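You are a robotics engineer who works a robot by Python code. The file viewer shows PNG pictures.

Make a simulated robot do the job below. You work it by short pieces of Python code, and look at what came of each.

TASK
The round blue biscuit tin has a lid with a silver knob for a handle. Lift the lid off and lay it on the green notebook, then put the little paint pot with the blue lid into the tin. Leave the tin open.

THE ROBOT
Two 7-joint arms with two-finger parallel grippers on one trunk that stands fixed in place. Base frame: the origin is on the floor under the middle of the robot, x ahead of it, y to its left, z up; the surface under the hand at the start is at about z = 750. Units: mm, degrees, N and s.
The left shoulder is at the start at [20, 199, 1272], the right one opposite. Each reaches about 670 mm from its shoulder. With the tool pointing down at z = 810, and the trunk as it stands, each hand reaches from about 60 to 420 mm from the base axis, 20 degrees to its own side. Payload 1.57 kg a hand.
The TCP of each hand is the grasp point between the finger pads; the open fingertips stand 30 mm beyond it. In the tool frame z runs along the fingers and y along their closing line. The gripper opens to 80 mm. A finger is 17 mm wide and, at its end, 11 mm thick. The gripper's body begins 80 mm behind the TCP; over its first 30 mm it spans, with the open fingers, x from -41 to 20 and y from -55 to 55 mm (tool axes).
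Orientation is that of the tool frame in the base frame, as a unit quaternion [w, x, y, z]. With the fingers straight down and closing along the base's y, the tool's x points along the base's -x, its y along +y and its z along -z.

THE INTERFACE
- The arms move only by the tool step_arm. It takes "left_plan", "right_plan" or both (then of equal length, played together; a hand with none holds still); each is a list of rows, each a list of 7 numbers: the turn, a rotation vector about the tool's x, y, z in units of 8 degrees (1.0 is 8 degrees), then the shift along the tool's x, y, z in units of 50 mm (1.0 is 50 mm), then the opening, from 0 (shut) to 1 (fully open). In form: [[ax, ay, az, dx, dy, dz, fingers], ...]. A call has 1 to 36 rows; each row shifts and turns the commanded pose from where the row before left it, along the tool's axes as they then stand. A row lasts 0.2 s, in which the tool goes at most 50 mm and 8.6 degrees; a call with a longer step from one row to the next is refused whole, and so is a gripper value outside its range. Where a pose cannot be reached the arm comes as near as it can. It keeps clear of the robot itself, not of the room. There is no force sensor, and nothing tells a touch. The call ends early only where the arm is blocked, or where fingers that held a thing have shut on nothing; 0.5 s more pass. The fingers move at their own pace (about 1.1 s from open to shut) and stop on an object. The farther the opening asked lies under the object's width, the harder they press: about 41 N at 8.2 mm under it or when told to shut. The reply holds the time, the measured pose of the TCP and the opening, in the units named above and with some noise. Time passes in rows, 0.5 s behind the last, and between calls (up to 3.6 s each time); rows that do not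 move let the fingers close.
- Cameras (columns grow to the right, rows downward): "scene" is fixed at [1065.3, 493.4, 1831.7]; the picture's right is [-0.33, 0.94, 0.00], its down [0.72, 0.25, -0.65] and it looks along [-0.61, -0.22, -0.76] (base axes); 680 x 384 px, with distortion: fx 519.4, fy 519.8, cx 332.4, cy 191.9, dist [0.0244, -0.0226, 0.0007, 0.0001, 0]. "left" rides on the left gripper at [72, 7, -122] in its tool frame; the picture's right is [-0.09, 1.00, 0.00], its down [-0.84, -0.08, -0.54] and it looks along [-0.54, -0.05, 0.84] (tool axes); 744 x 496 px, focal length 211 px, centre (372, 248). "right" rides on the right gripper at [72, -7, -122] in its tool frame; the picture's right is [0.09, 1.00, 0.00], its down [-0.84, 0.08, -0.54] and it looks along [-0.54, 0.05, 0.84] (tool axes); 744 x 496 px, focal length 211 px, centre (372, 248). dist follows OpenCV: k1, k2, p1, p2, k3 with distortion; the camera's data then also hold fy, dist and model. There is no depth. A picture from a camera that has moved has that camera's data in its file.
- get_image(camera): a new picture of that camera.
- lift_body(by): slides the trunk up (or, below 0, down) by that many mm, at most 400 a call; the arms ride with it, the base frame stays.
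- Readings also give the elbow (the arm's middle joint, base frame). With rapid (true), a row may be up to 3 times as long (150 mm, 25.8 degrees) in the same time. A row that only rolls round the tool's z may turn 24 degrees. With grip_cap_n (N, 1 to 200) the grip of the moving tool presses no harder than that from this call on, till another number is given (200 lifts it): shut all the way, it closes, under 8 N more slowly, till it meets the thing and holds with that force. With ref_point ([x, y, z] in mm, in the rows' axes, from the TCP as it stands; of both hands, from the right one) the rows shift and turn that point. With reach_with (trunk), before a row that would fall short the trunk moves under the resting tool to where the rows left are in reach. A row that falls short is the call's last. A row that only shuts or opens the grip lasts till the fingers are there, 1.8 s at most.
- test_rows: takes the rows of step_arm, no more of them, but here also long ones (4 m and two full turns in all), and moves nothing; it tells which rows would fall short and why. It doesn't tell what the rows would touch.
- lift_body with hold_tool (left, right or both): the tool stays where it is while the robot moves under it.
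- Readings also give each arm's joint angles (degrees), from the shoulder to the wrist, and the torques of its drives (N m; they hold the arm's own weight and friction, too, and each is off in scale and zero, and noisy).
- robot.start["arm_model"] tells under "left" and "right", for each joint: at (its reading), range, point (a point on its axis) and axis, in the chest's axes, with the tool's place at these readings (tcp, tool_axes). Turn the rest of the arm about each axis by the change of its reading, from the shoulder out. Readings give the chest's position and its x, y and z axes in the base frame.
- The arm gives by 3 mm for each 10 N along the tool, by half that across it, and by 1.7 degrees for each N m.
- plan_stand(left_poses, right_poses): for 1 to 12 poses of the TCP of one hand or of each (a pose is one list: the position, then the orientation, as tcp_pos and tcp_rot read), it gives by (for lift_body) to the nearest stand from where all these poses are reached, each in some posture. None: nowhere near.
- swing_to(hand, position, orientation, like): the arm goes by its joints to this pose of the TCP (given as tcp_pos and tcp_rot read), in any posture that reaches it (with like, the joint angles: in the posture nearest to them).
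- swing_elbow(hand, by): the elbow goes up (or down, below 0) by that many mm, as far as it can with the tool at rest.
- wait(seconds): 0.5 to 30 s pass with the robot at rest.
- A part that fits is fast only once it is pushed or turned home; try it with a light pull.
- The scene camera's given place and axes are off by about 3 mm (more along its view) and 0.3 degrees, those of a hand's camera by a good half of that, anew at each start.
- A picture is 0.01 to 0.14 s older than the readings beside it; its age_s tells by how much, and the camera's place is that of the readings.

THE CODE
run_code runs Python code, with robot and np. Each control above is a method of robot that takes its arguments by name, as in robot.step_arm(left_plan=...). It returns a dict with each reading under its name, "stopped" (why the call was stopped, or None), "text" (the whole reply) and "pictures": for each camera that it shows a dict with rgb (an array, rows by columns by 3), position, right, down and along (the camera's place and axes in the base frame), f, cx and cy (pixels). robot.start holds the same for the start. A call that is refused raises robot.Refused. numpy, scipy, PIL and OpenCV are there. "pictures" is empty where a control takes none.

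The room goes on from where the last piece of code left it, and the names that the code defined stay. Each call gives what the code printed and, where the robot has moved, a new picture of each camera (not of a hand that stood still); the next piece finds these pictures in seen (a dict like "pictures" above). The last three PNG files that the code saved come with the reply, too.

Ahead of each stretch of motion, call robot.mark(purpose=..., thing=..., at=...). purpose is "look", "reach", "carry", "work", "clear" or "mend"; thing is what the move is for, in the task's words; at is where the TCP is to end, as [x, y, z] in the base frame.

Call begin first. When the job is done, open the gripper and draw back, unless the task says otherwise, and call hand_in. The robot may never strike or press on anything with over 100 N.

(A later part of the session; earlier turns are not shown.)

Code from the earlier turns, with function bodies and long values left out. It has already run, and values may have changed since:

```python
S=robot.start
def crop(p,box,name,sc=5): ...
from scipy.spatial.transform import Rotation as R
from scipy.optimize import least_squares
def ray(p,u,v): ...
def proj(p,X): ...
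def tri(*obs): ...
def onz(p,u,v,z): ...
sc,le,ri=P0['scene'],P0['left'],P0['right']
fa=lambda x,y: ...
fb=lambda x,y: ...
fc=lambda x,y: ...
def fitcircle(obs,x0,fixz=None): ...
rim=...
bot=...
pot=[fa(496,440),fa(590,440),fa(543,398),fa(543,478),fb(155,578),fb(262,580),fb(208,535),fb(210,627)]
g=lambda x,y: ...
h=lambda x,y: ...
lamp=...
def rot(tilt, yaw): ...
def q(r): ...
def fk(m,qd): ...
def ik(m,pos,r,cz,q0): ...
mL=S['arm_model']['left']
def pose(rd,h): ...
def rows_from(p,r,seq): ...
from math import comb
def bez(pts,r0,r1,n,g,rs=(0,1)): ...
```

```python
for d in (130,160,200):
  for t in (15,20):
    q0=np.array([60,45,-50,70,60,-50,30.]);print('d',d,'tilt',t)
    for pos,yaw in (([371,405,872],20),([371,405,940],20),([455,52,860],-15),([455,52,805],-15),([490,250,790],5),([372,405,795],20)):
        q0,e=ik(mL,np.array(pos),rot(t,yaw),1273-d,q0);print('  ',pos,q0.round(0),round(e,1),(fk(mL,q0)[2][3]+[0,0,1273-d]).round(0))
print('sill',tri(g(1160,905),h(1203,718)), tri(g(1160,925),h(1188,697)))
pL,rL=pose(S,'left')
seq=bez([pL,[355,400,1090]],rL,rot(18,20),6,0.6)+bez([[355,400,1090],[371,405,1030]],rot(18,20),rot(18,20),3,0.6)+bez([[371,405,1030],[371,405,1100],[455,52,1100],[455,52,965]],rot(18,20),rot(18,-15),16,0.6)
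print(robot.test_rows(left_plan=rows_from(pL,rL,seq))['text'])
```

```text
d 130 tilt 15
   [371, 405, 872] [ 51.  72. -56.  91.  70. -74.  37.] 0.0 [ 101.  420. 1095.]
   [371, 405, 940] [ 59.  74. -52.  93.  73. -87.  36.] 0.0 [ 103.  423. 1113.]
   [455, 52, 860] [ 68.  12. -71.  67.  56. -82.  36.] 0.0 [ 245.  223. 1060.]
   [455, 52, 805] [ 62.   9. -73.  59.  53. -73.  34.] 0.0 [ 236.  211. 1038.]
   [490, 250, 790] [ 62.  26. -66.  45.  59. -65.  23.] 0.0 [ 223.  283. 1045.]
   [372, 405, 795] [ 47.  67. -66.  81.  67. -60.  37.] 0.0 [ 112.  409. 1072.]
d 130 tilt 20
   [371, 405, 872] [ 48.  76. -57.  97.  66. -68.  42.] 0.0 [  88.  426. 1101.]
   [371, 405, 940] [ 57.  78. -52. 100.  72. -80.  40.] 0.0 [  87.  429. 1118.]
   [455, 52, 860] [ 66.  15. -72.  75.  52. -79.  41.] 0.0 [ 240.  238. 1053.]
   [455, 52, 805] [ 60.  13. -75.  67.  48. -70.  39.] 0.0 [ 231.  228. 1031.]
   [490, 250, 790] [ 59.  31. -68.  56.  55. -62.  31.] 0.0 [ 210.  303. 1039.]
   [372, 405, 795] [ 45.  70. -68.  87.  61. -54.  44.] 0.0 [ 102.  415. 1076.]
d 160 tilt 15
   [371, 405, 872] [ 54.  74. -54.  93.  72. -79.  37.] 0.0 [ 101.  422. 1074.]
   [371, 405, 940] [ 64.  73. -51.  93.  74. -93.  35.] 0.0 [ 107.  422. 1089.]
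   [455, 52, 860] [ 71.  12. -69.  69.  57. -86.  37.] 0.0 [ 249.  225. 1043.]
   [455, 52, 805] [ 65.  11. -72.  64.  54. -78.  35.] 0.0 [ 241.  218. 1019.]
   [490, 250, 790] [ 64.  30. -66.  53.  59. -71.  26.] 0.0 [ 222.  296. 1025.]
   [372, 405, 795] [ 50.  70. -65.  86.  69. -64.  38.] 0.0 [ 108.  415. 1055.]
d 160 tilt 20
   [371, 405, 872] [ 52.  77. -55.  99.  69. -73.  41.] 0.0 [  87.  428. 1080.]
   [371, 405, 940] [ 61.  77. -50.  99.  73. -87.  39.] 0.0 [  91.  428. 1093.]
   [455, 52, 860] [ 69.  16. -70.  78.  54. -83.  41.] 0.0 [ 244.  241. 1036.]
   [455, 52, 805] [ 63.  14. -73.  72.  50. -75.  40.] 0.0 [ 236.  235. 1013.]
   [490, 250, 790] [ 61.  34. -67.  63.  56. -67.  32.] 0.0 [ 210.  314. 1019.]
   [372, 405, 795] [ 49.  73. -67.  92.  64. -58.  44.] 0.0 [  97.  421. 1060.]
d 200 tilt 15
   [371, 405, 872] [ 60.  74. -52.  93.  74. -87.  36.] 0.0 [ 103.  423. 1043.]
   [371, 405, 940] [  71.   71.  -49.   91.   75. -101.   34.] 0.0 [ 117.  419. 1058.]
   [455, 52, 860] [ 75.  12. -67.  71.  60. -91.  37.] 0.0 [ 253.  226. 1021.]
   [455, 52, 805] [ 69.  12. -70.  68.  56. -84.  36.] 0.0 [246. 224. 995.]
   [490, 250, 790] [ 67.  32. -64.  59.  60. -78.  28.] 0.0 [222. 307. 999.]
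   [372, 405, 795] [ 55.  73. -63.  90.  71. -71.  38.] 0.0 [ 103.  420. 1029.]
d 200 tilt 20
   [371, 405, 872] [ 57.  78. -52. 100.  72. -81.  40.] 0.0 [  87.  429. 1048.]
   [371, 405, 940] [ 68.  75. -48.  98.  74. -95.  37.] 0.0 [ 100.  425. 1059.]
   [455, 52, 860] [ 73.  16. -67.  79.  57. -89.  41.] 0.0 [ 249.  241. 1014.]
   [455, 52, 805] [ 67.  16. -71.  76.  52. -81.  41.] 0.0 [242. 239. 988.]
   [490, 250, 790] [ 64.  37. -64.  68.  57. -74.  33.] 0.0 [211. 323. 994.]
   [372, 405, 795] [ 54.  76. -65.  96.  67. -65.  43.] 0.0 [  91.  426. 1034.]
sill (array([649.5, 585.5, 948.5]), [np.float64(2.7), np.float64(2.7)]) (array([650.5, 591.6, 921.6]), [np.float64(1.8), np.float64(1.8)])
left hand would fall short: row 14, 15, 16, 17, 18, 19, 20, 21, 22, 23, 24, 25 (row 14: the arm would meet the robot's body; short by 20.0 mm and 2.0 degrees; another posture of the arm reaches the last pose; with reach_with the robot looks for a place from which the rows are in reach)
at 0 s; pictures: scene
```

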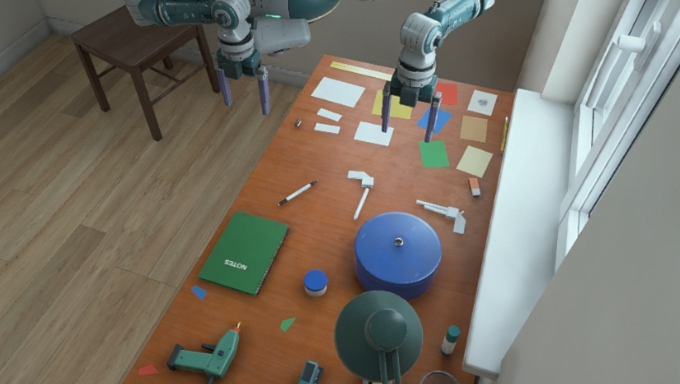

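```python
rK=rot(15,20)
knob=np.array([376,407,853.])
zK=rK.apply([0,0,1])
pre=knob-zK*72
print(pre)
qpre,e=ik(mL,pre,rK,1273-160,np.array([55,70,-58,92,72,-85,36.]));print(qpre,e)
for s in np.linspace(0,1,9):
    p,Rm,pts=fk(mL,np.array(mL['at'])*(1-s)+qpre*s);print((p+[0,0,1273]).round(0),Rm[:,2].round(2),(pts[3]+[0,0,1273]).round(0))
pR,rR=pose(S,'right')
seqR=bez([pR,[290,-210,1110]],rR,rR,8,1)
print(robot.test_rows(right_plan=rows_from(pR,rR,seqR))['text'])
```

```text
[358.48885503 400.62646446 922.54665949]
[ 60.63456694  76.95370865 -52.35966387  98.21593225  75.5859668
 -87.90716371  38.08009373] 0.0004425293575566795
[ 273.  375. 1110.] [ 0.  0. -1.] [  59.  434. 1307.]
[ 275.  391. 1106.] [ 0.04  0.   -1.  ] [  51.  436. 1298.]
[ 279.  402. 1100.] [ 0.07  0.01 -1.  ] [  46.  438. 1288.]
[ 286.  409. 1092.] [ 0.1   0.01 -1.  ] [  46.  438. 1277.]
[ 295.  411. 1085.] [ 0.13  0.01 -0.99] [  49.  438. 1267.]
[ 307.  411. 1080.] [ 0.15  0.01 -0.99] [  57.  436. 1258.]
[ 323.  408. 1077.] [ 0.18  0.03 -0.98] [  67.  434. 1252.]
[ 340.  404. 1078.] [ 0.21  0.05 -0.98] [  79.  431. 1249.]
[ 358.  401. 1083.] [ 0.24  0.09 -0.97] [  93.  427. 1251.]
right hand would fall short: row 7, 8 (row 7: the arm would meet the robot's body; short by 23.0 mm and 0.0 degrees; the last pose is in reach with the trunk moved by 50.0 mm; with reach_with the robot looks for a place from which the rows are in reach)
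at 0 s; pictures: scene
```

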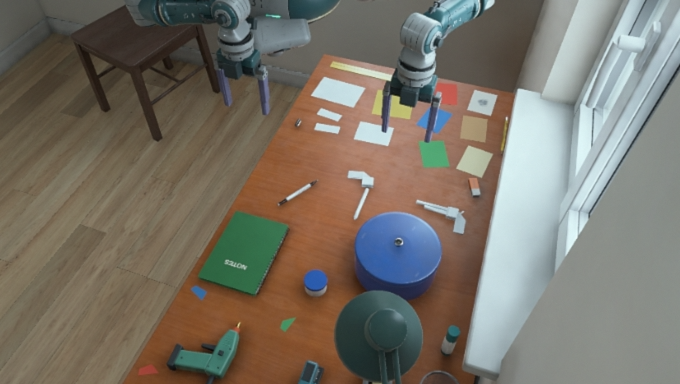

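```python
robot.mark(purpose='reach',thing='silver knob of the tin lid',at=[float(v) for v in pre])
rd=robot.swing_to(hand='left',position=[float(v) for v in pre+[0,0,160]],orientation=[float(v) for v in q(rK)],like=[float(v) for v in qpre]);print(rd['text'])
if rd['stopped'] is None:
    rd=robot.lift_body(by=-160);print(rd['text'])
```

```text
t: 3.0
left_tcp_pos: [358.0, 399.8, 1082.8]
left_tcp_rot: [0.128, -0.172, 0.976, 0.024]
left_width: 80.0
left_joint angles: [56.5, 76.0, -46.9, 98.2, 74.4, -89.5, 37.7]
left_joint torques: [5.36, 4.89, 4.14, 1.24, -0.09, 0.13, -0.04]
left_elbow: [92.8, 422.8, 1245.1]
right_tcp_pos: [293.8, 18.3, 1098.2]
right_tcp_rot: [0.0, 0.0, 1.0, 0.0]
right_width: 80.1
right_joint angles: [86.8, 5.6, -78.0, 94.0, 87.6, -101.9, 87.9]
right_joint torques: [9.01, 0.61, 5.11, 0.25, -0.03, -0.02, 0.0]
right_elbow: [260.3, -198.1, 1263.4]
trunk travel left (down, up): [-647.0, 593.0]
chest position: [0.1, 0.8, 1273.1]
chest axes: [[1.0, 0.0, 0.0], [0.0, 1.0, 0.0], [0.0, 0.0, 1.0]]
t: 5.5
left_tcp_pos: [358.1, 399.9, 922.4]
left_tcp_rot: [0.129, -0.171, 0.976, 0.024]
left_width: 80.0
left_joint angles: [57.3, 76.4, -48.5, 98.3, 74.7, -88.6, 37.9]
left_joint torques: [5.15, 4.34, 3.55, 1.0, -0.21, 0.28, -0.02]
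left_elbow: [93.4, 429.5, 1089.9]
right_tcp_pos: [294.3, 17.3, 938.7]
right_tcp_rot: [0.0, 0.0, 1.0, 0.0]
right_width: 80.1
right_joint angles: [86.2, 5.6, -77.8, 94.1, 87.0, -102.1, 87.9]
right_joint torques: [8.27, 0.09, 4.82, 0.27, -0.09, 0.02, -0.06]
right_elbow: [261.1, -197.1, 1103.1]
trunk travel left (down, up): [-487.0, 753.0]
chest position: [-0.1, -0.1, 1114.9]
chest axes: [[1.0, 0.0, 0.0], [0.0, 1.0, 0.0], [0.0, 0.0, 1.0]]
at 6 s; pictures: scene, right, left
```

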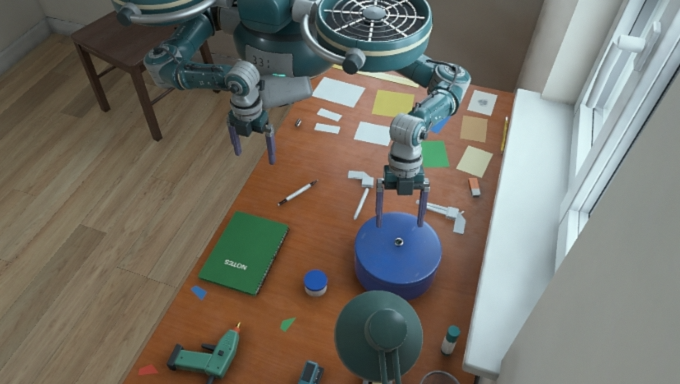

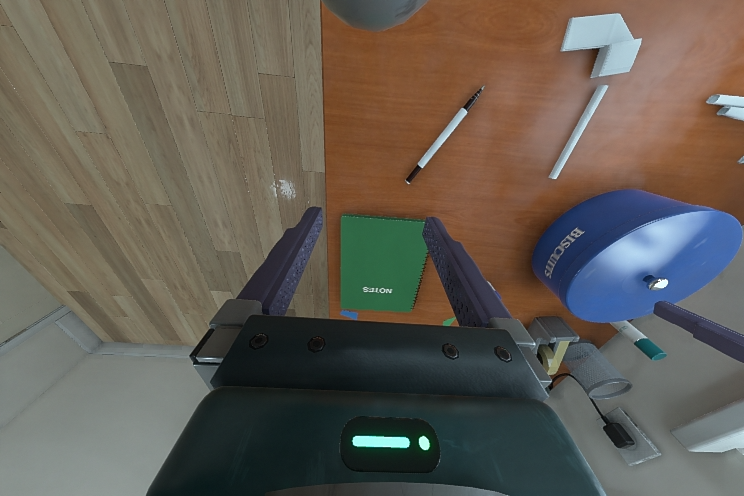

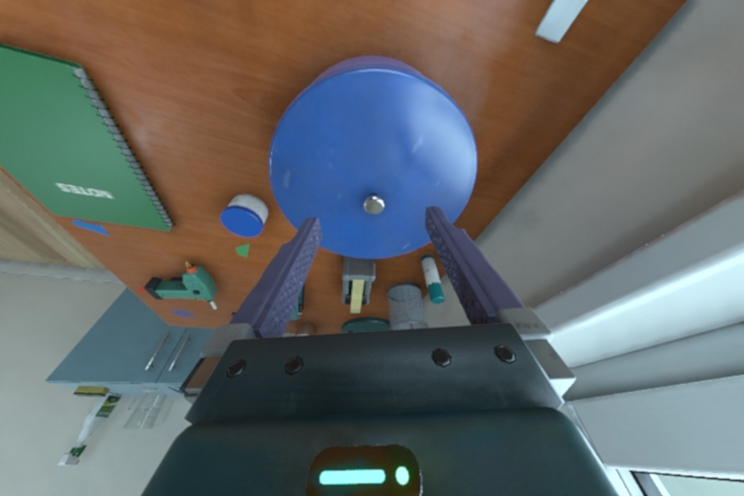

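```python
P1=dict(seen)
crop(P1['left'],(344,175,404,235),'a.png',14)
crop(P1['right'],(625,255,695,325),'b.png',12)
crop(P1['left'],(200,40,500,280),'c.png',4)
```

```text
at 6 s; pictures: a.png, b.png, c.png
```

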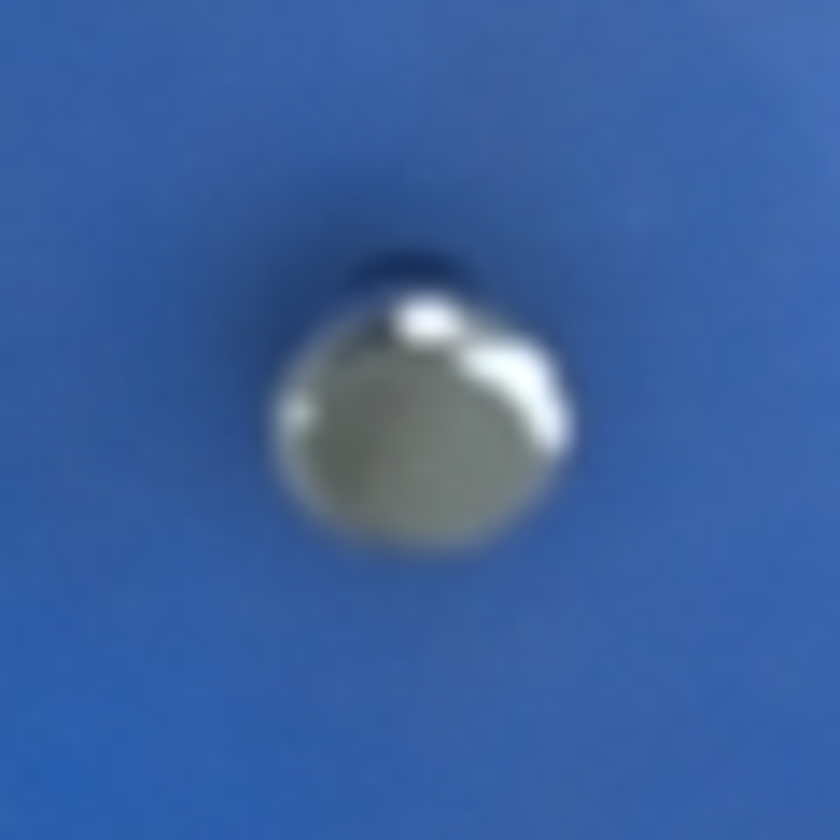

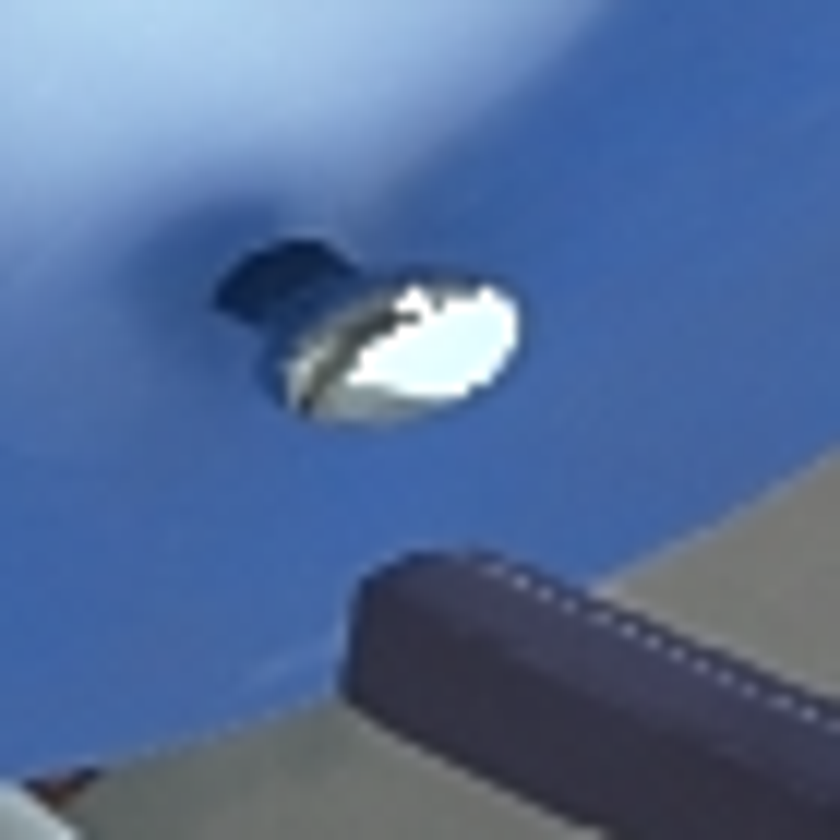

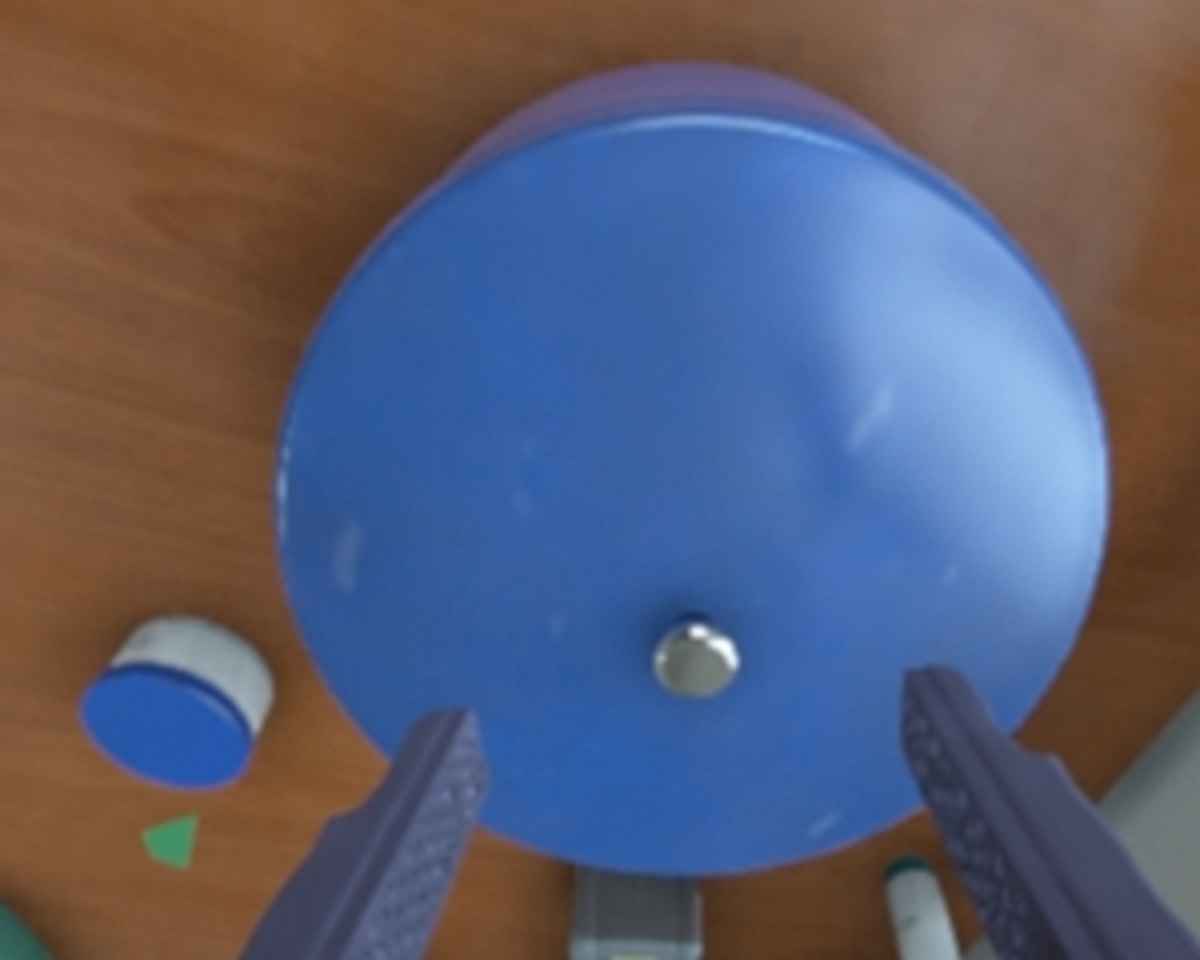

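```python
l1,r1=P1['left'],P1['right']
ka=lambda x,y:(l1,344+x/14-.5,175+y/14-.5)
kb=lambda x,y:(r1,625+x/12-.5,255+y/12-.5)
kc=lambda x,y:(l1,200+x/4-.5,40+y/4-.5)
o_s=(sc,380+378/20-.5,222+398/20-.5);o_l=(le,375+400/20-.5,200+378/20-.5);o_r=(ri,545+420/20-.5,210+380/20-.5)
print('head',tri(ka(423,422),kb(395,345)),tri(ka(423,422),kb(395,345),o_s,o_l,o_r),tri(ka(423,422),o_s))
H=tri(ka(423,422),kb(395,345),o_s,o_l,o_r)[0]
for z in range(835,866,5):
    X=np.r_[H[:2],z];print(z,((proj(r1,X)+.5-[625,255])*12).round(0),((proj(l1,X)+.5-[344,175])*14).round(0))
print('dia',305/14/l1['f']*((H-l1['position'])@l1['along']))
print('scuff1',tri(kc(870,418),fb(576,228),fa(937,233),fc(1038,238)))
print('scuff2',tri(kc(347,555),fb(316,398),fa(733,264),fc(765,327)))
print('scuff3',tri(kc(822,825),fb(664,496),fa(947,417)))
rim1=[kc(277,490),kc(350,280),kc(500,155),kc(700,112),kc(900,155),kc(1050,290),kc(1110,480),kc(1060,680),kc(850,848),kc(680,876),kc(520,845),kc(340,710)]
print(fitcircle(rim+rim1,[376,407,98,838]))
print('pot',tri(fa(543,438),fb(208,580),kc(166,730)))
print('scrap',tri(fa(464,590),fb(220,668),kc(198,814)), tri(fa(420,648),fb(214,722),kc(188,869),fc(408,566)))
pL,rL=pose(rd,'left')
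for s in (-1,1):
  for x in (-8.5,8.5):
    X=pL+rL.apply([x,s*40,30]);print(s,x,((proj(l1,X)+.5-[200,40])*4).round(0))
for x in (-8.5,8.5):
  for y in (-40,-51):
    X=pL+rL.apply([x,y,30]);print(x,y,((proj(r1,X)+.5-[625,255])*12).round(0))
```

```text
head (array([381.2, 411.9, 849.3]), [np.float64(0.5), np.float64(0.5)]) (array([377.2, 408. , 853.6]), [np.float64(3.1), np.float64(2.7), np.float64(4.1), np.float64(1.5), np.float64(3.2)]) (array([375.5, 409. , 858.6]), [np.float64(1.0), np.float64(1.0)])
835 [[252. 238.]] [[380. 242.]]
840 [[300. 266.]] [[382. 281.]]
845 [[349. 295.]] [[383. 321.]]
850 [[399. 325.]] [[385. 363.]]
855 [[451. 355.]] [[387. 406.]]
860 [[505. 387.]] [[388. 451.]]
865 [[560. 420.]] [[390. 497.]]
dia 20.889888195809885
scuff1 (array([318.4, 430.2, 841.9]), [np.float64(2.4), np.float64(0.9), np.float64(3.6), np.float64(4.9)])
scuff2 (array([377.1, 324.9, 839.8]), [np.float64(3.0), np.float64(1.6), np.float64(2.7), np.float64(3.5)])
scuff3 (array([435.5, 466.6, 844.3]), [np.float64(0.6), np.float64(0.6), np.float64(0.9)])
(array([376.9, 408.1,  98.8, 839.6]), array([ 0.5,  2.4,  4.2,  3.6,  0.8, -1. , -1.5, -2. , -0.5, -1.6, -1.1,
       -0.2,  1.4,  1.1,  0.3, -1.8,  3. ,  2.2,  2. , -0.1, -5.6, -9.7,
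       -2.4,  0.3, -3.2, -2.8, -2. , -1.7, -0.3,  0.5,  1.7,  4.8,  5.1,
        2.8,  1.2, -0.5]))
pot (array([494.6, 250.5, 792.3]), [np.float64(1.3), np.float64(0.3), np.float64(1.6)])
scrap (array([581.1, 234.9, 755.8]), [np.float64(1.5), np.float64(0.9), np.float64(2.4)]) (array([621.4, 223.7, 754.8]), [np.float64(1.0), np.float64(2.0), np.float64(3.5), np.float64(3.1)])
-1 -8.5 [[489. 773.]]
-1 8.5 [[470. 696.]]
1 -8.5 [[883. 741.]]
1 8.5 [[886. 661.]]
-8.5 -40 [[468. 686.]]
-8.5 -51 [[339. 705.]]
8.5 -40 [[496. 537.]]
8.5 -51 [[363. 557.]]
at 6 s; pictures: none, as the robot has not moved
```

```python
cam_of={id(sc):0,id(le):1,id(l1):1,id(ri):2,id(r1):2,id(P1['scene']):0}
def adj(p,e):
    B=np.array([p['right'],p['down'],p['along']]).T
    B2=B@R.from_rotvec(np.radians(e[3:])).as_matrix()
    d=dict(p);d['position']=p['position']+B@e[:3];d['right'],d['down'],d['along']=B2.T;return d
crop(P1['scene'],(365,195,445,255),'a.png',14)
crop(r1,(290,170,480,335),'b.png',6)
crop(l1,(0,30,270,290),'c.png',4)
```

```text
at 6 s; pictures: a.png, b.png, c.png
```

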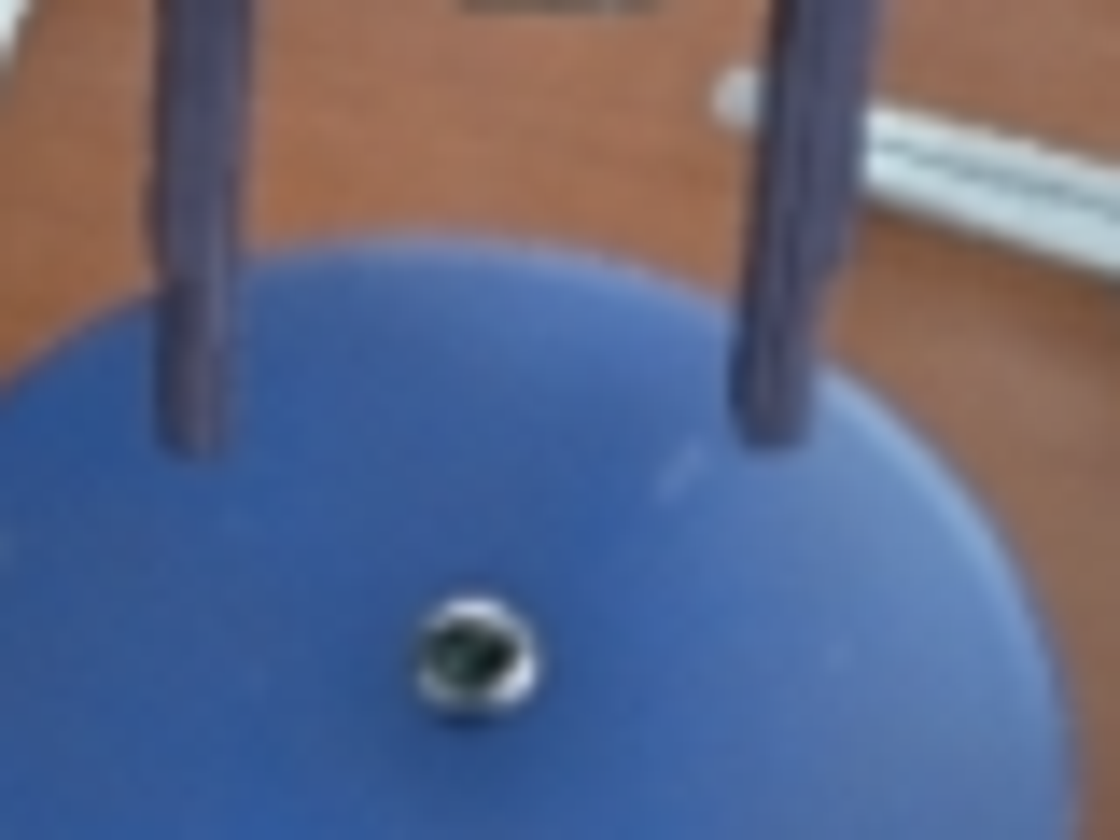

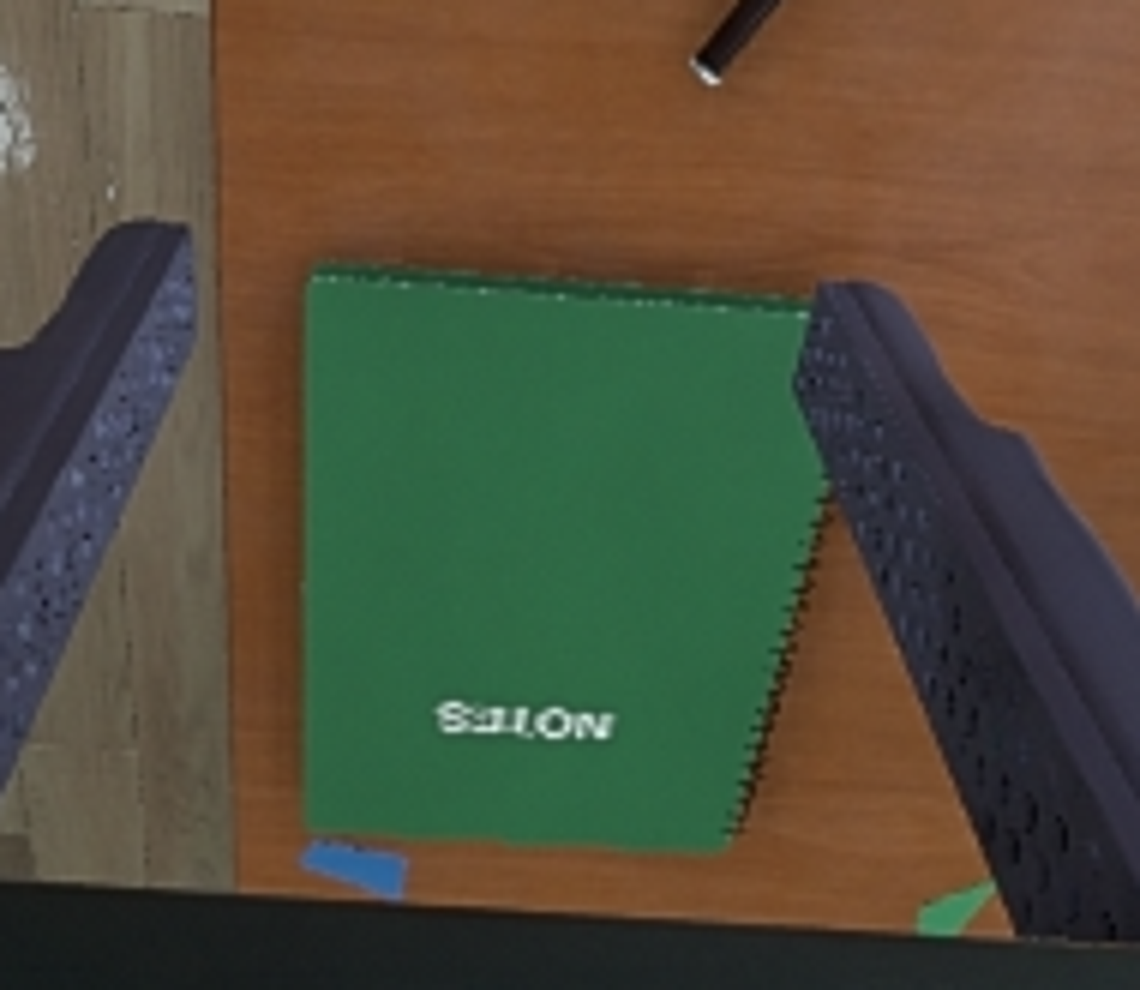

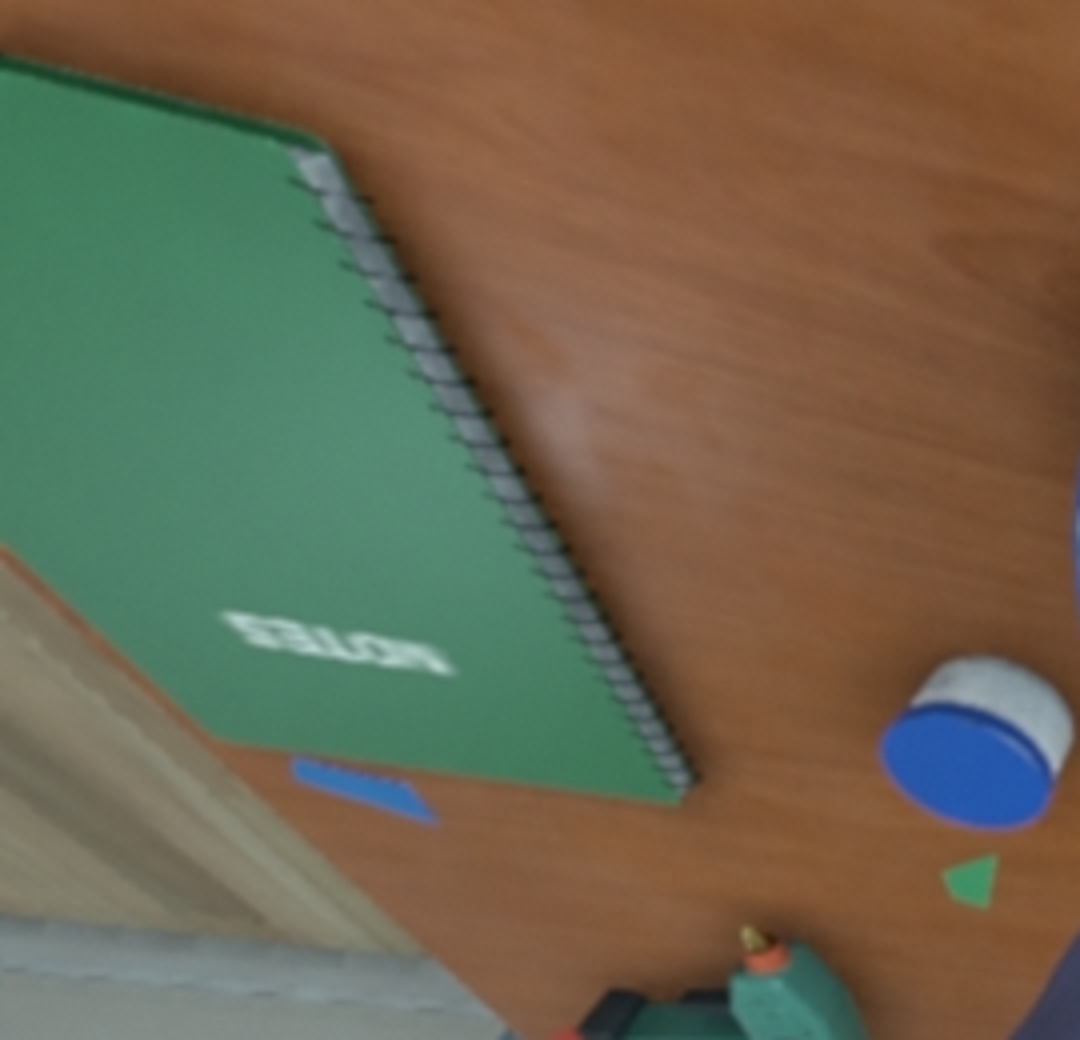

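```python
s1=P1['scene']
ma=lambda x,y:(s1,365+x/14-.5,195+y/14-.5)
mb=lambda x,y:(r1,290+x/6-.5,170+y/6-.5)
mc=lambda x,y:(l1,x/4-.5,30+y/4-.5)
hl=lambda x,y:(le,x/2-.5,y/2-.5)
pts={'knob':[ka(423,422),kb(395,345),o_s,o_l,o_r],
'scuff1':[kc(870,418),fb(576,228),fa(937,233),fc(1038,238)],
'scuff2':[kc(347,555),fb(316,398),fa(733,264),fc(765,327)],
'scuff3':[kc(822,825),fb(664,496),fa(947,417)],
'pot':[fa(543,438),fb(208,581),kc(166,730)],
'sA':[fa(464,590),fb(220,668),kc(198,814)],
'sB':[fa(420,648),fb(214,722),kc(188,869),fc(408,566)],
'blue':[fa(88,520),fc(122,538),mb(402,900),mc(440,826)],
'blue2':[fa(108,487),fc(125,512),mb(408,856),mc(406,782)],
'nb1':[fa(225,165),fc(82,184),mb(310,279),hl(417,423)],
'nb3':[fa(303,495),fc(290,504),mb(724,855),mc(680,805)],
'nb4':[fa(76,426),fc(73,490),mb(307,829),mc(215,740)],
'notes':[fa(223,379),fc(184,427),mb(525,721),mc(338,644),hl(521,521)],
'pen':[fa(394,138),fc(266,83),mb(704,73),hl(471,364)],
'stick':[fa(702,193),fb(174,105),fc(668,72),(r1,552.5,177.5)],
'gun1':[fa(1135,256),hl(920,245),h(1274,295),(l1,558,42)],
}
pR1,rR1=pose(rd,'right')
known=[(pL+rL.apply([0,-40,30]),kc(479,745),1.5),(pL+rL.apply([0,40,30]),kc(904,704),1.5),
(pR1+rR1.apply([0,-40,30]),mb(192,280),1.5),(pR1+rR1.apply([0,40,30]),mb(806,337),1.5),
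(pL+rL.apply([-8,-45,30]),ma(195,462),1),(pL+rL.apply([-8,45,30]),ma(770,450),1),
(pL+rL.apply([-8.5,-51,30]),kb(340,695),2),(pL+rL.apply([8.5,-40,30]),kb(485,548),2)]
names=list(pts)
x0=np.r_[np.zeros(18),np.concatenate([tri(*pts[n])[0] for n in names])]
sig=np.r_[3,3,5,.3,.3,.3,[1.7]*3,[.2]*3,[1.7]*3,[.2]*3]
def res(x):
    E=x[:18].reshape(3,6);X=x[18:].reshape(-1,3);r=list(x[:18]/sig)
    for n,Xi in zip(names,X):
        for p,u,v in pts[n]: r+=list((proj(adj(p,E[cam_of[id(p)]]),Xi)[0]-[u,v])/0.6)
    for Xi,(p,u,v),s in known: r+=list((proj(adj(p,E[cam_of[id(p)]]),Xi)[0]-[u,v])/s)
    return np.array(r)
sol=least_squares(res,x0,loss='soft_l1');E=sol.x[:18].reshape(3,6);print(E.round(2),np.sqrt(np.mean(sol.fun**2)),sol.fun[-16:].round(1))
W={n:X for n,X in zip(names,sol.x[18:].reshape(-1,3))}
for n in names: print(n,W[n].round(1))
H=W['knob']
for z in range(835,866,5):
    X=np.r_[H[:2],z];print(z,((proj(adj(r1,E[2]),X)+.5-[625,255])*12).round(0),((proj(adj(l1,E[1]),X)+.5-[344,175])*14).round(0))
```

```text
[[ 0.8   1.34 -1.51 -0.23 -0.05  0.04]
 [-2.32 -2.21  0.51 -0.16  0.29  0.11]
 [-0.15 -0.82  0.37 -0.27  0.26 -0.03]] 0.5964814478105331 [ 1.2 -0.  -1.9  1.1  0.1 -0.  -1.5 -0.8  0.5  0.3 -0.1  0.8 -1.3  0.1
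 -0.8 -0.7]
knob [378.4 409.6 852. ]
scuff1 [320.2 431.9 837.6]
scuff2 [379.  325.9 837.2]
scuff3 [439.2 468.1 838.8]
pot [498.  249.7 786.3]
sA [585.1 234.7 749.9]
sB [625.4 225.2 751.2]
blue [617.4  13.7 751.1]
blue2 [593.6  14.  749.9]
nb1 [361.6 -23.8 760.2]
nb3 [566.8 126.  763.3]
nb4 [569.  -21.1 762. ]
notes [510.8  47.9 762.3]
pen [301.3  68.7 756.7]
stick [276.7 274.4 755.9]
gun1 [231.1 549.4 753.4]
835 [[229. 242.]] [[412. 280.]]
840 [[276. 270.]] [[414. 320.]]
845 [[324. 299.]] [[417. 361.]]
850 [[374. 329.]] [[419. 404.]]
855 [[425. 360.]] [[422. 448.]]
860 [[478. 391.]] [[425. 493.]]
865 [[532. 424.]] [[427. 540.]]
at 6 s; pictures: none, as the robot has not moved
```

```python
gK=H-zK*23.3
pL,rL=pose(rd,'left');pR,rR=pose(rd,'right')
seqL=bez([pL,gK],rL,rK,8,0.5)
seqR=bez([pR,[325,-220,915]],rR,rR,8,1)
LP,RP=rows_from(pL,rL,seqL),rows_from(pR,rR,seqR)
t=robot.test_rows(left_plan=LP,right_plan=RP)['text'];print(t,gK)
if 'would fall short' not in t:
    robot.mark(purpose='reach',thing='silver knob of the tin lid',at=[float(v) for v in gK])
    rd=robot.step_arm(left_plan=LP+[[0,0,0,0,0,0,0]],right_plan=RP+[[0,0,0,0,0,0,1]]);print(rd['text'])
```

```text
every row is in reach [372.77658051 407.51448986 874.50631087]
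t: 8.4
left_tcp_pos: [373.0, 407.5, 874.2]
left_tcp_rot: [0.129, -0.171, 0.976, 0.023]
left_width: 20.0
left_joint angles: [53.5, 72.7, -52.4, 91.4, 71.2, -80.3, 35.4]
left_joint torques: [5.93, 4.67, 3.87, 1.27, -0.19, 0.14, -0.01]
left_elbow: [103.0, 419.4, 1070.5]
right_tcp_pos: [325.5, -218.6, 915.0]
right_tcp_rot: [0.0, 0.0, 1.0, 0.0]
right_width: 80.1
right_joint angles: [82.4, 55.2, -77.5, 110.1, 88.1, -97.4, 54.3]
right_joint torques: [7.93, 0.63, 5.06, -0.05, -0.04, -0.06, -0.03]
right_elbow: [177.9, -382.2, 1093.9]
left joints allow a turn about the tool's z of: [210.0, -140.0]
right joints allow a turn about the tool's z of: [110.0, -220.0]
trunk travel left (down, up): [-487.0, 753.0]
chest position: [0.9, 0.5, 1112.7]
chest axes: [[1.0, 0.0, 0.0], [0.0, 1.0, 0.0], [0.0, 0.0, 1.0]]
at 8 s; pictures: scene, right, left
```

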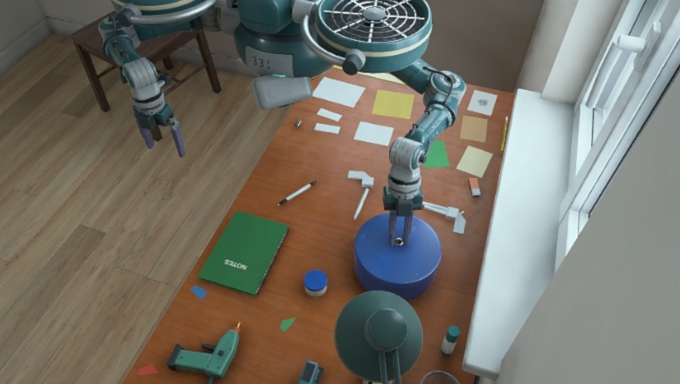

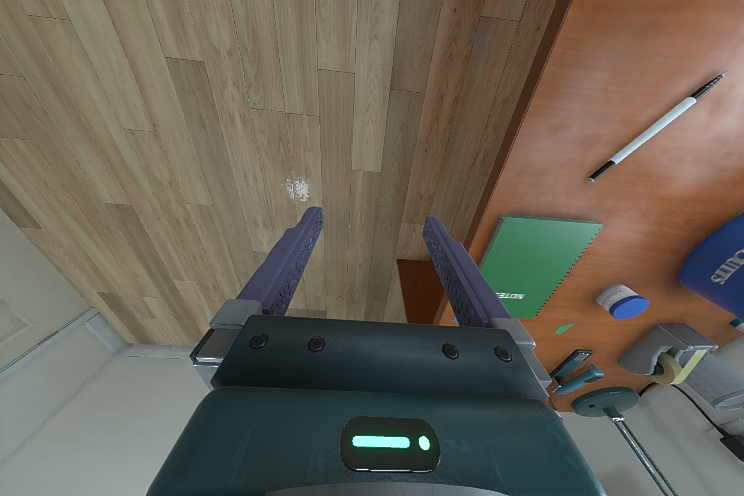

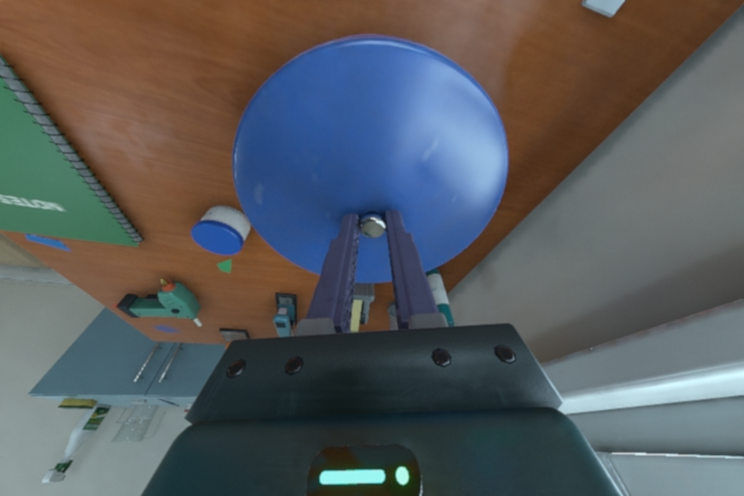

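```python
P2=dict(seen)
pL,rL=pose(rd,'left');pG=pL.copy()
up=pL+[0,0,55]
robot.mark(purpose='carry',thing='lid of the biscuit tin',at=[float(v) for v in up])
rd=robot.step_arm(left_plan=rows_from(pL,rL,bez([pL,up],rL,rL,6,0)));print(rd['text'])
p=rd['pictures'];print(p.keys())
crop(robot.get_image(camera='scene')['pictures']['scene'],(330,160,470,320),'a.png',6)
```

```text
t: 9.9
left_tcp_pos: [373.6, 408.2, 929.1]
left_tcp_rot: [0.128, -0.171, 0.977, 0.023]
left_width: 20.0
left_joint angles: [60.9, 72.6, -48.6, 92.0, 73.3, -91.2, 34.2]
left_joint torques: [6.69, 3.59, 3.9, 1.13, -0.18, 0.19, -0.09]
left_elbow: [108.7, 424.3, 1086.0]
right_tcp_pos: [325.4, -218.7, 915.0]
right_tcp_rot: [0.0, 0.0, 1.0, 0.0]
right_width: 80.1
right_joint angles: [82.4, 55.2, -77.5, 110.1, 88.1, -97.4, 54.3]
right_joint torques: [7.86, 0.68, 5.23, 0.35, -0.02, -0.06, 0.01]
right_elbow: [177.9, -382.2, 1093.9]
left joints allow a turn about the tool's z of: [200.0, -140.0]
trunk travel left (down, up): [-487.0, 753.0]
chest position: [0.9, 0.4, 1112.7]
chest axes: [[1.0, 0.0, 0.0], [0.0, 1.0, -0.0001], [0.0, 0.0001, 1.0]]
dict_keys([])
at 10 s; pictures: scene, left, a.png
```

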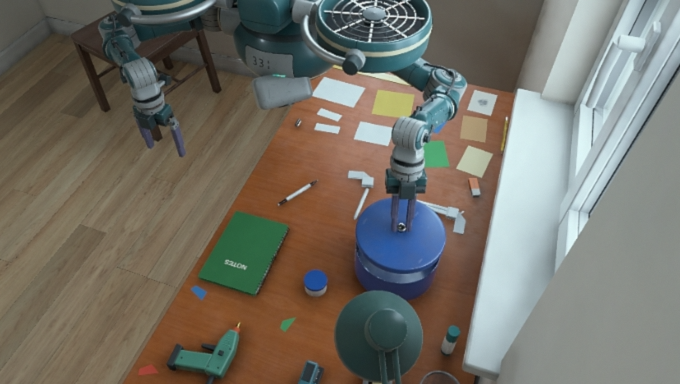

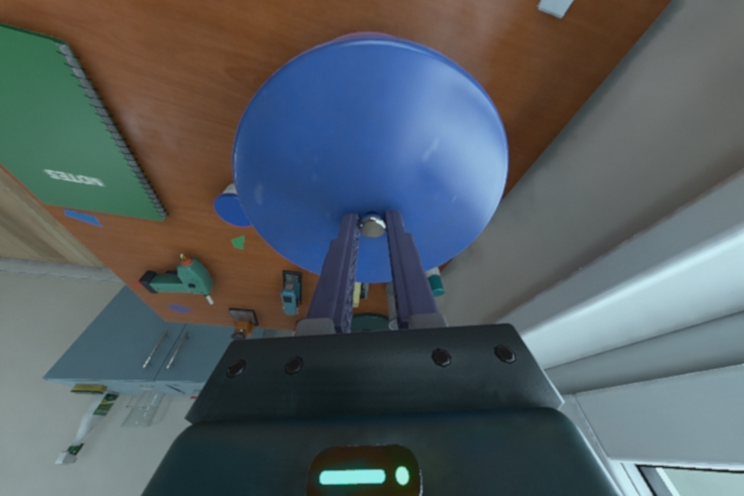

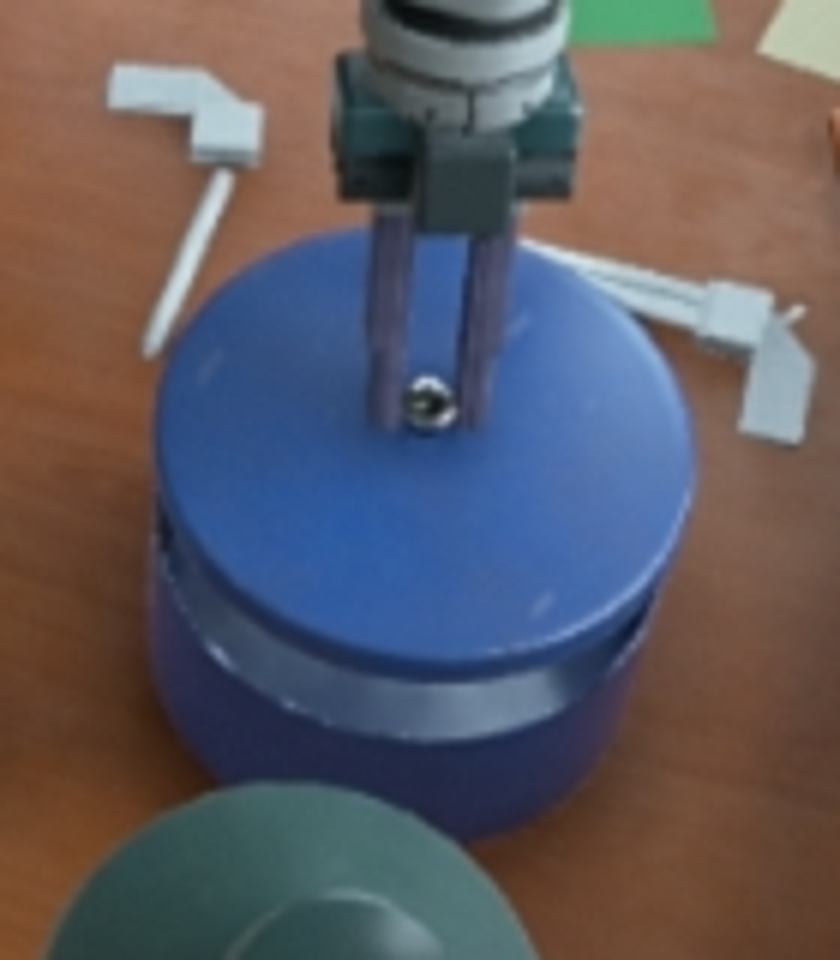

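```python
scA=adj(sc,E[0])
def front_v(c,rad,z,p=scA):
    a=np.linspace(0,2*np.pi,360);uv=proj(p,np.c_[c[0]+rad*np.cos(a),c[1]+rad*np.sin(a),np.full(360,z)]);return uv
for z in range(825,900,5):
    uv=(front_v(H[:2]+[.6,.7],98,z)+.5-[330,160])*6;print(z,uv[:,1].max().round(0),uv[:,1].min().round(0),uv[:,0].min().round(0),uv[:,0].max().round(0))
pL,rL=pose(rd,'left')
rN=rot(15,-15);zN=rN.apply([0,0,1])
above=np.array([464,50,812.])-zN*23.3
seq=bez([pL,[400,280,935],[above[0],above[1],935],above],rL,rN,16,0,rs=(0,.85))
LP=rows_from(pL,rL,seq)
print([s[0].round(0).tolist() for s in seq])
t=robot.test_rows(left_plan=rows_from(pL,rL,seq+[(above-[0,0,30],rN,0)]))['text'];print(t)
if 'would fall short' not in t:
    robot.mark(purpose='carry',thing='lid of the biscuit tin, to the green notebook',at=[float(v) for v in above])
    rd=robot.step_arm(left_plan=LP);print(rd['text'])
    P3={c:robot.get_image(camera=c)['pictures'][c] for c in ('scene','right','left')}
    crop(P3['scene'],(180,170,460,320),'a.png',5)
    crop(P3['right'],(450,180,680,360),'b.png',5)
```

```text
825 757.0 331.0 155.0 665.0
830 750.0 324.0 155.0 667.0
835 743.0 316.0 156.0 669.0
840 736.0 309.0 156.0 671.0
845 728.0 301.0 157.0 673.0
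850 721.0 293.0 157.0 675.0
855 714.0 286.0 157.0 677.0
860 707.0 278.0 158.0 679.0
865 700.0 270.0 158.0 681.0
870 692.0 262.0 159.0 684.0
875 685.0 254.0 159.0 686.0
880 677.0 246.0 160.0 688.0
885 670.0 238.0 160.0 690.0
890 662.0 230.0 161.0 692.0
895 655.0 222.0 161.0 695.0
[[376.0, 398.0, 930.0], [379.0, 381.0, 930.0], [384.0, 360.0, 931.0], [390.0, 335.0, 931.0], [396.0, 307.0, 931.0], [403.0, 276.0, 930.0], [411.0, 243.0, 929.0], [419.0, 210.0, 926.0], [427.0, 177.0, 921.0], [435.0, 146.0, 914.0], [442.0, 116.0, 905.0], [448.0, 91.0, 893.0], [453.0, 70.0, 878.0], [457.0, 58.0, 861.0], [458.0, 52.0, 845.0], [458.0, 52.0, 835.0]]
every row is in reach
t: 13.5
left_tcp_pos: [459.1, 51.2, 835.4]
left_tcp_rot: [0.13, 0.127, 0.983, -0.019]
left_width: 19.6
left_joint angles: [67.2, 10.3, -67.3, 65.5, 53.7, -83.5, 34.3]
left_joint torques: [10.09, 0.39, 2.97, 2.61, -0.27, 0.24, -0.02]
left_elbow: [242.4, 216.0, 1028.7]
right_tcp_pos: [325.3, -218.7, 914.9]
right_tcp_rot: [0.0, 0.0, 1.0, 0.0]
right_width: 80.1
right_joint angles: [82.6, 55.2, -77.4, 110.1, 88.2, -97.6, 54.3]
right_joint torques: [7.7, 1.22, 5.35, 0.31, -0.03, -0.04, -0.04]
right_elbow: [175.7, -380.1, 1098.8]
left joints allow a turn about the tool's z of: [210.0, -170.0]
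trunk travel left (down, up): [-487.0, 753.0]
chest position: [-0.5, 0.0, 1110.8]
chest axes: [[1.0, 0.0, -0.0002], [0.0, 1.0, -0.0001], [0.0002, 0.0001, 1.0]]
at 13 s; pictures: scene, left, a.png, b.png
```

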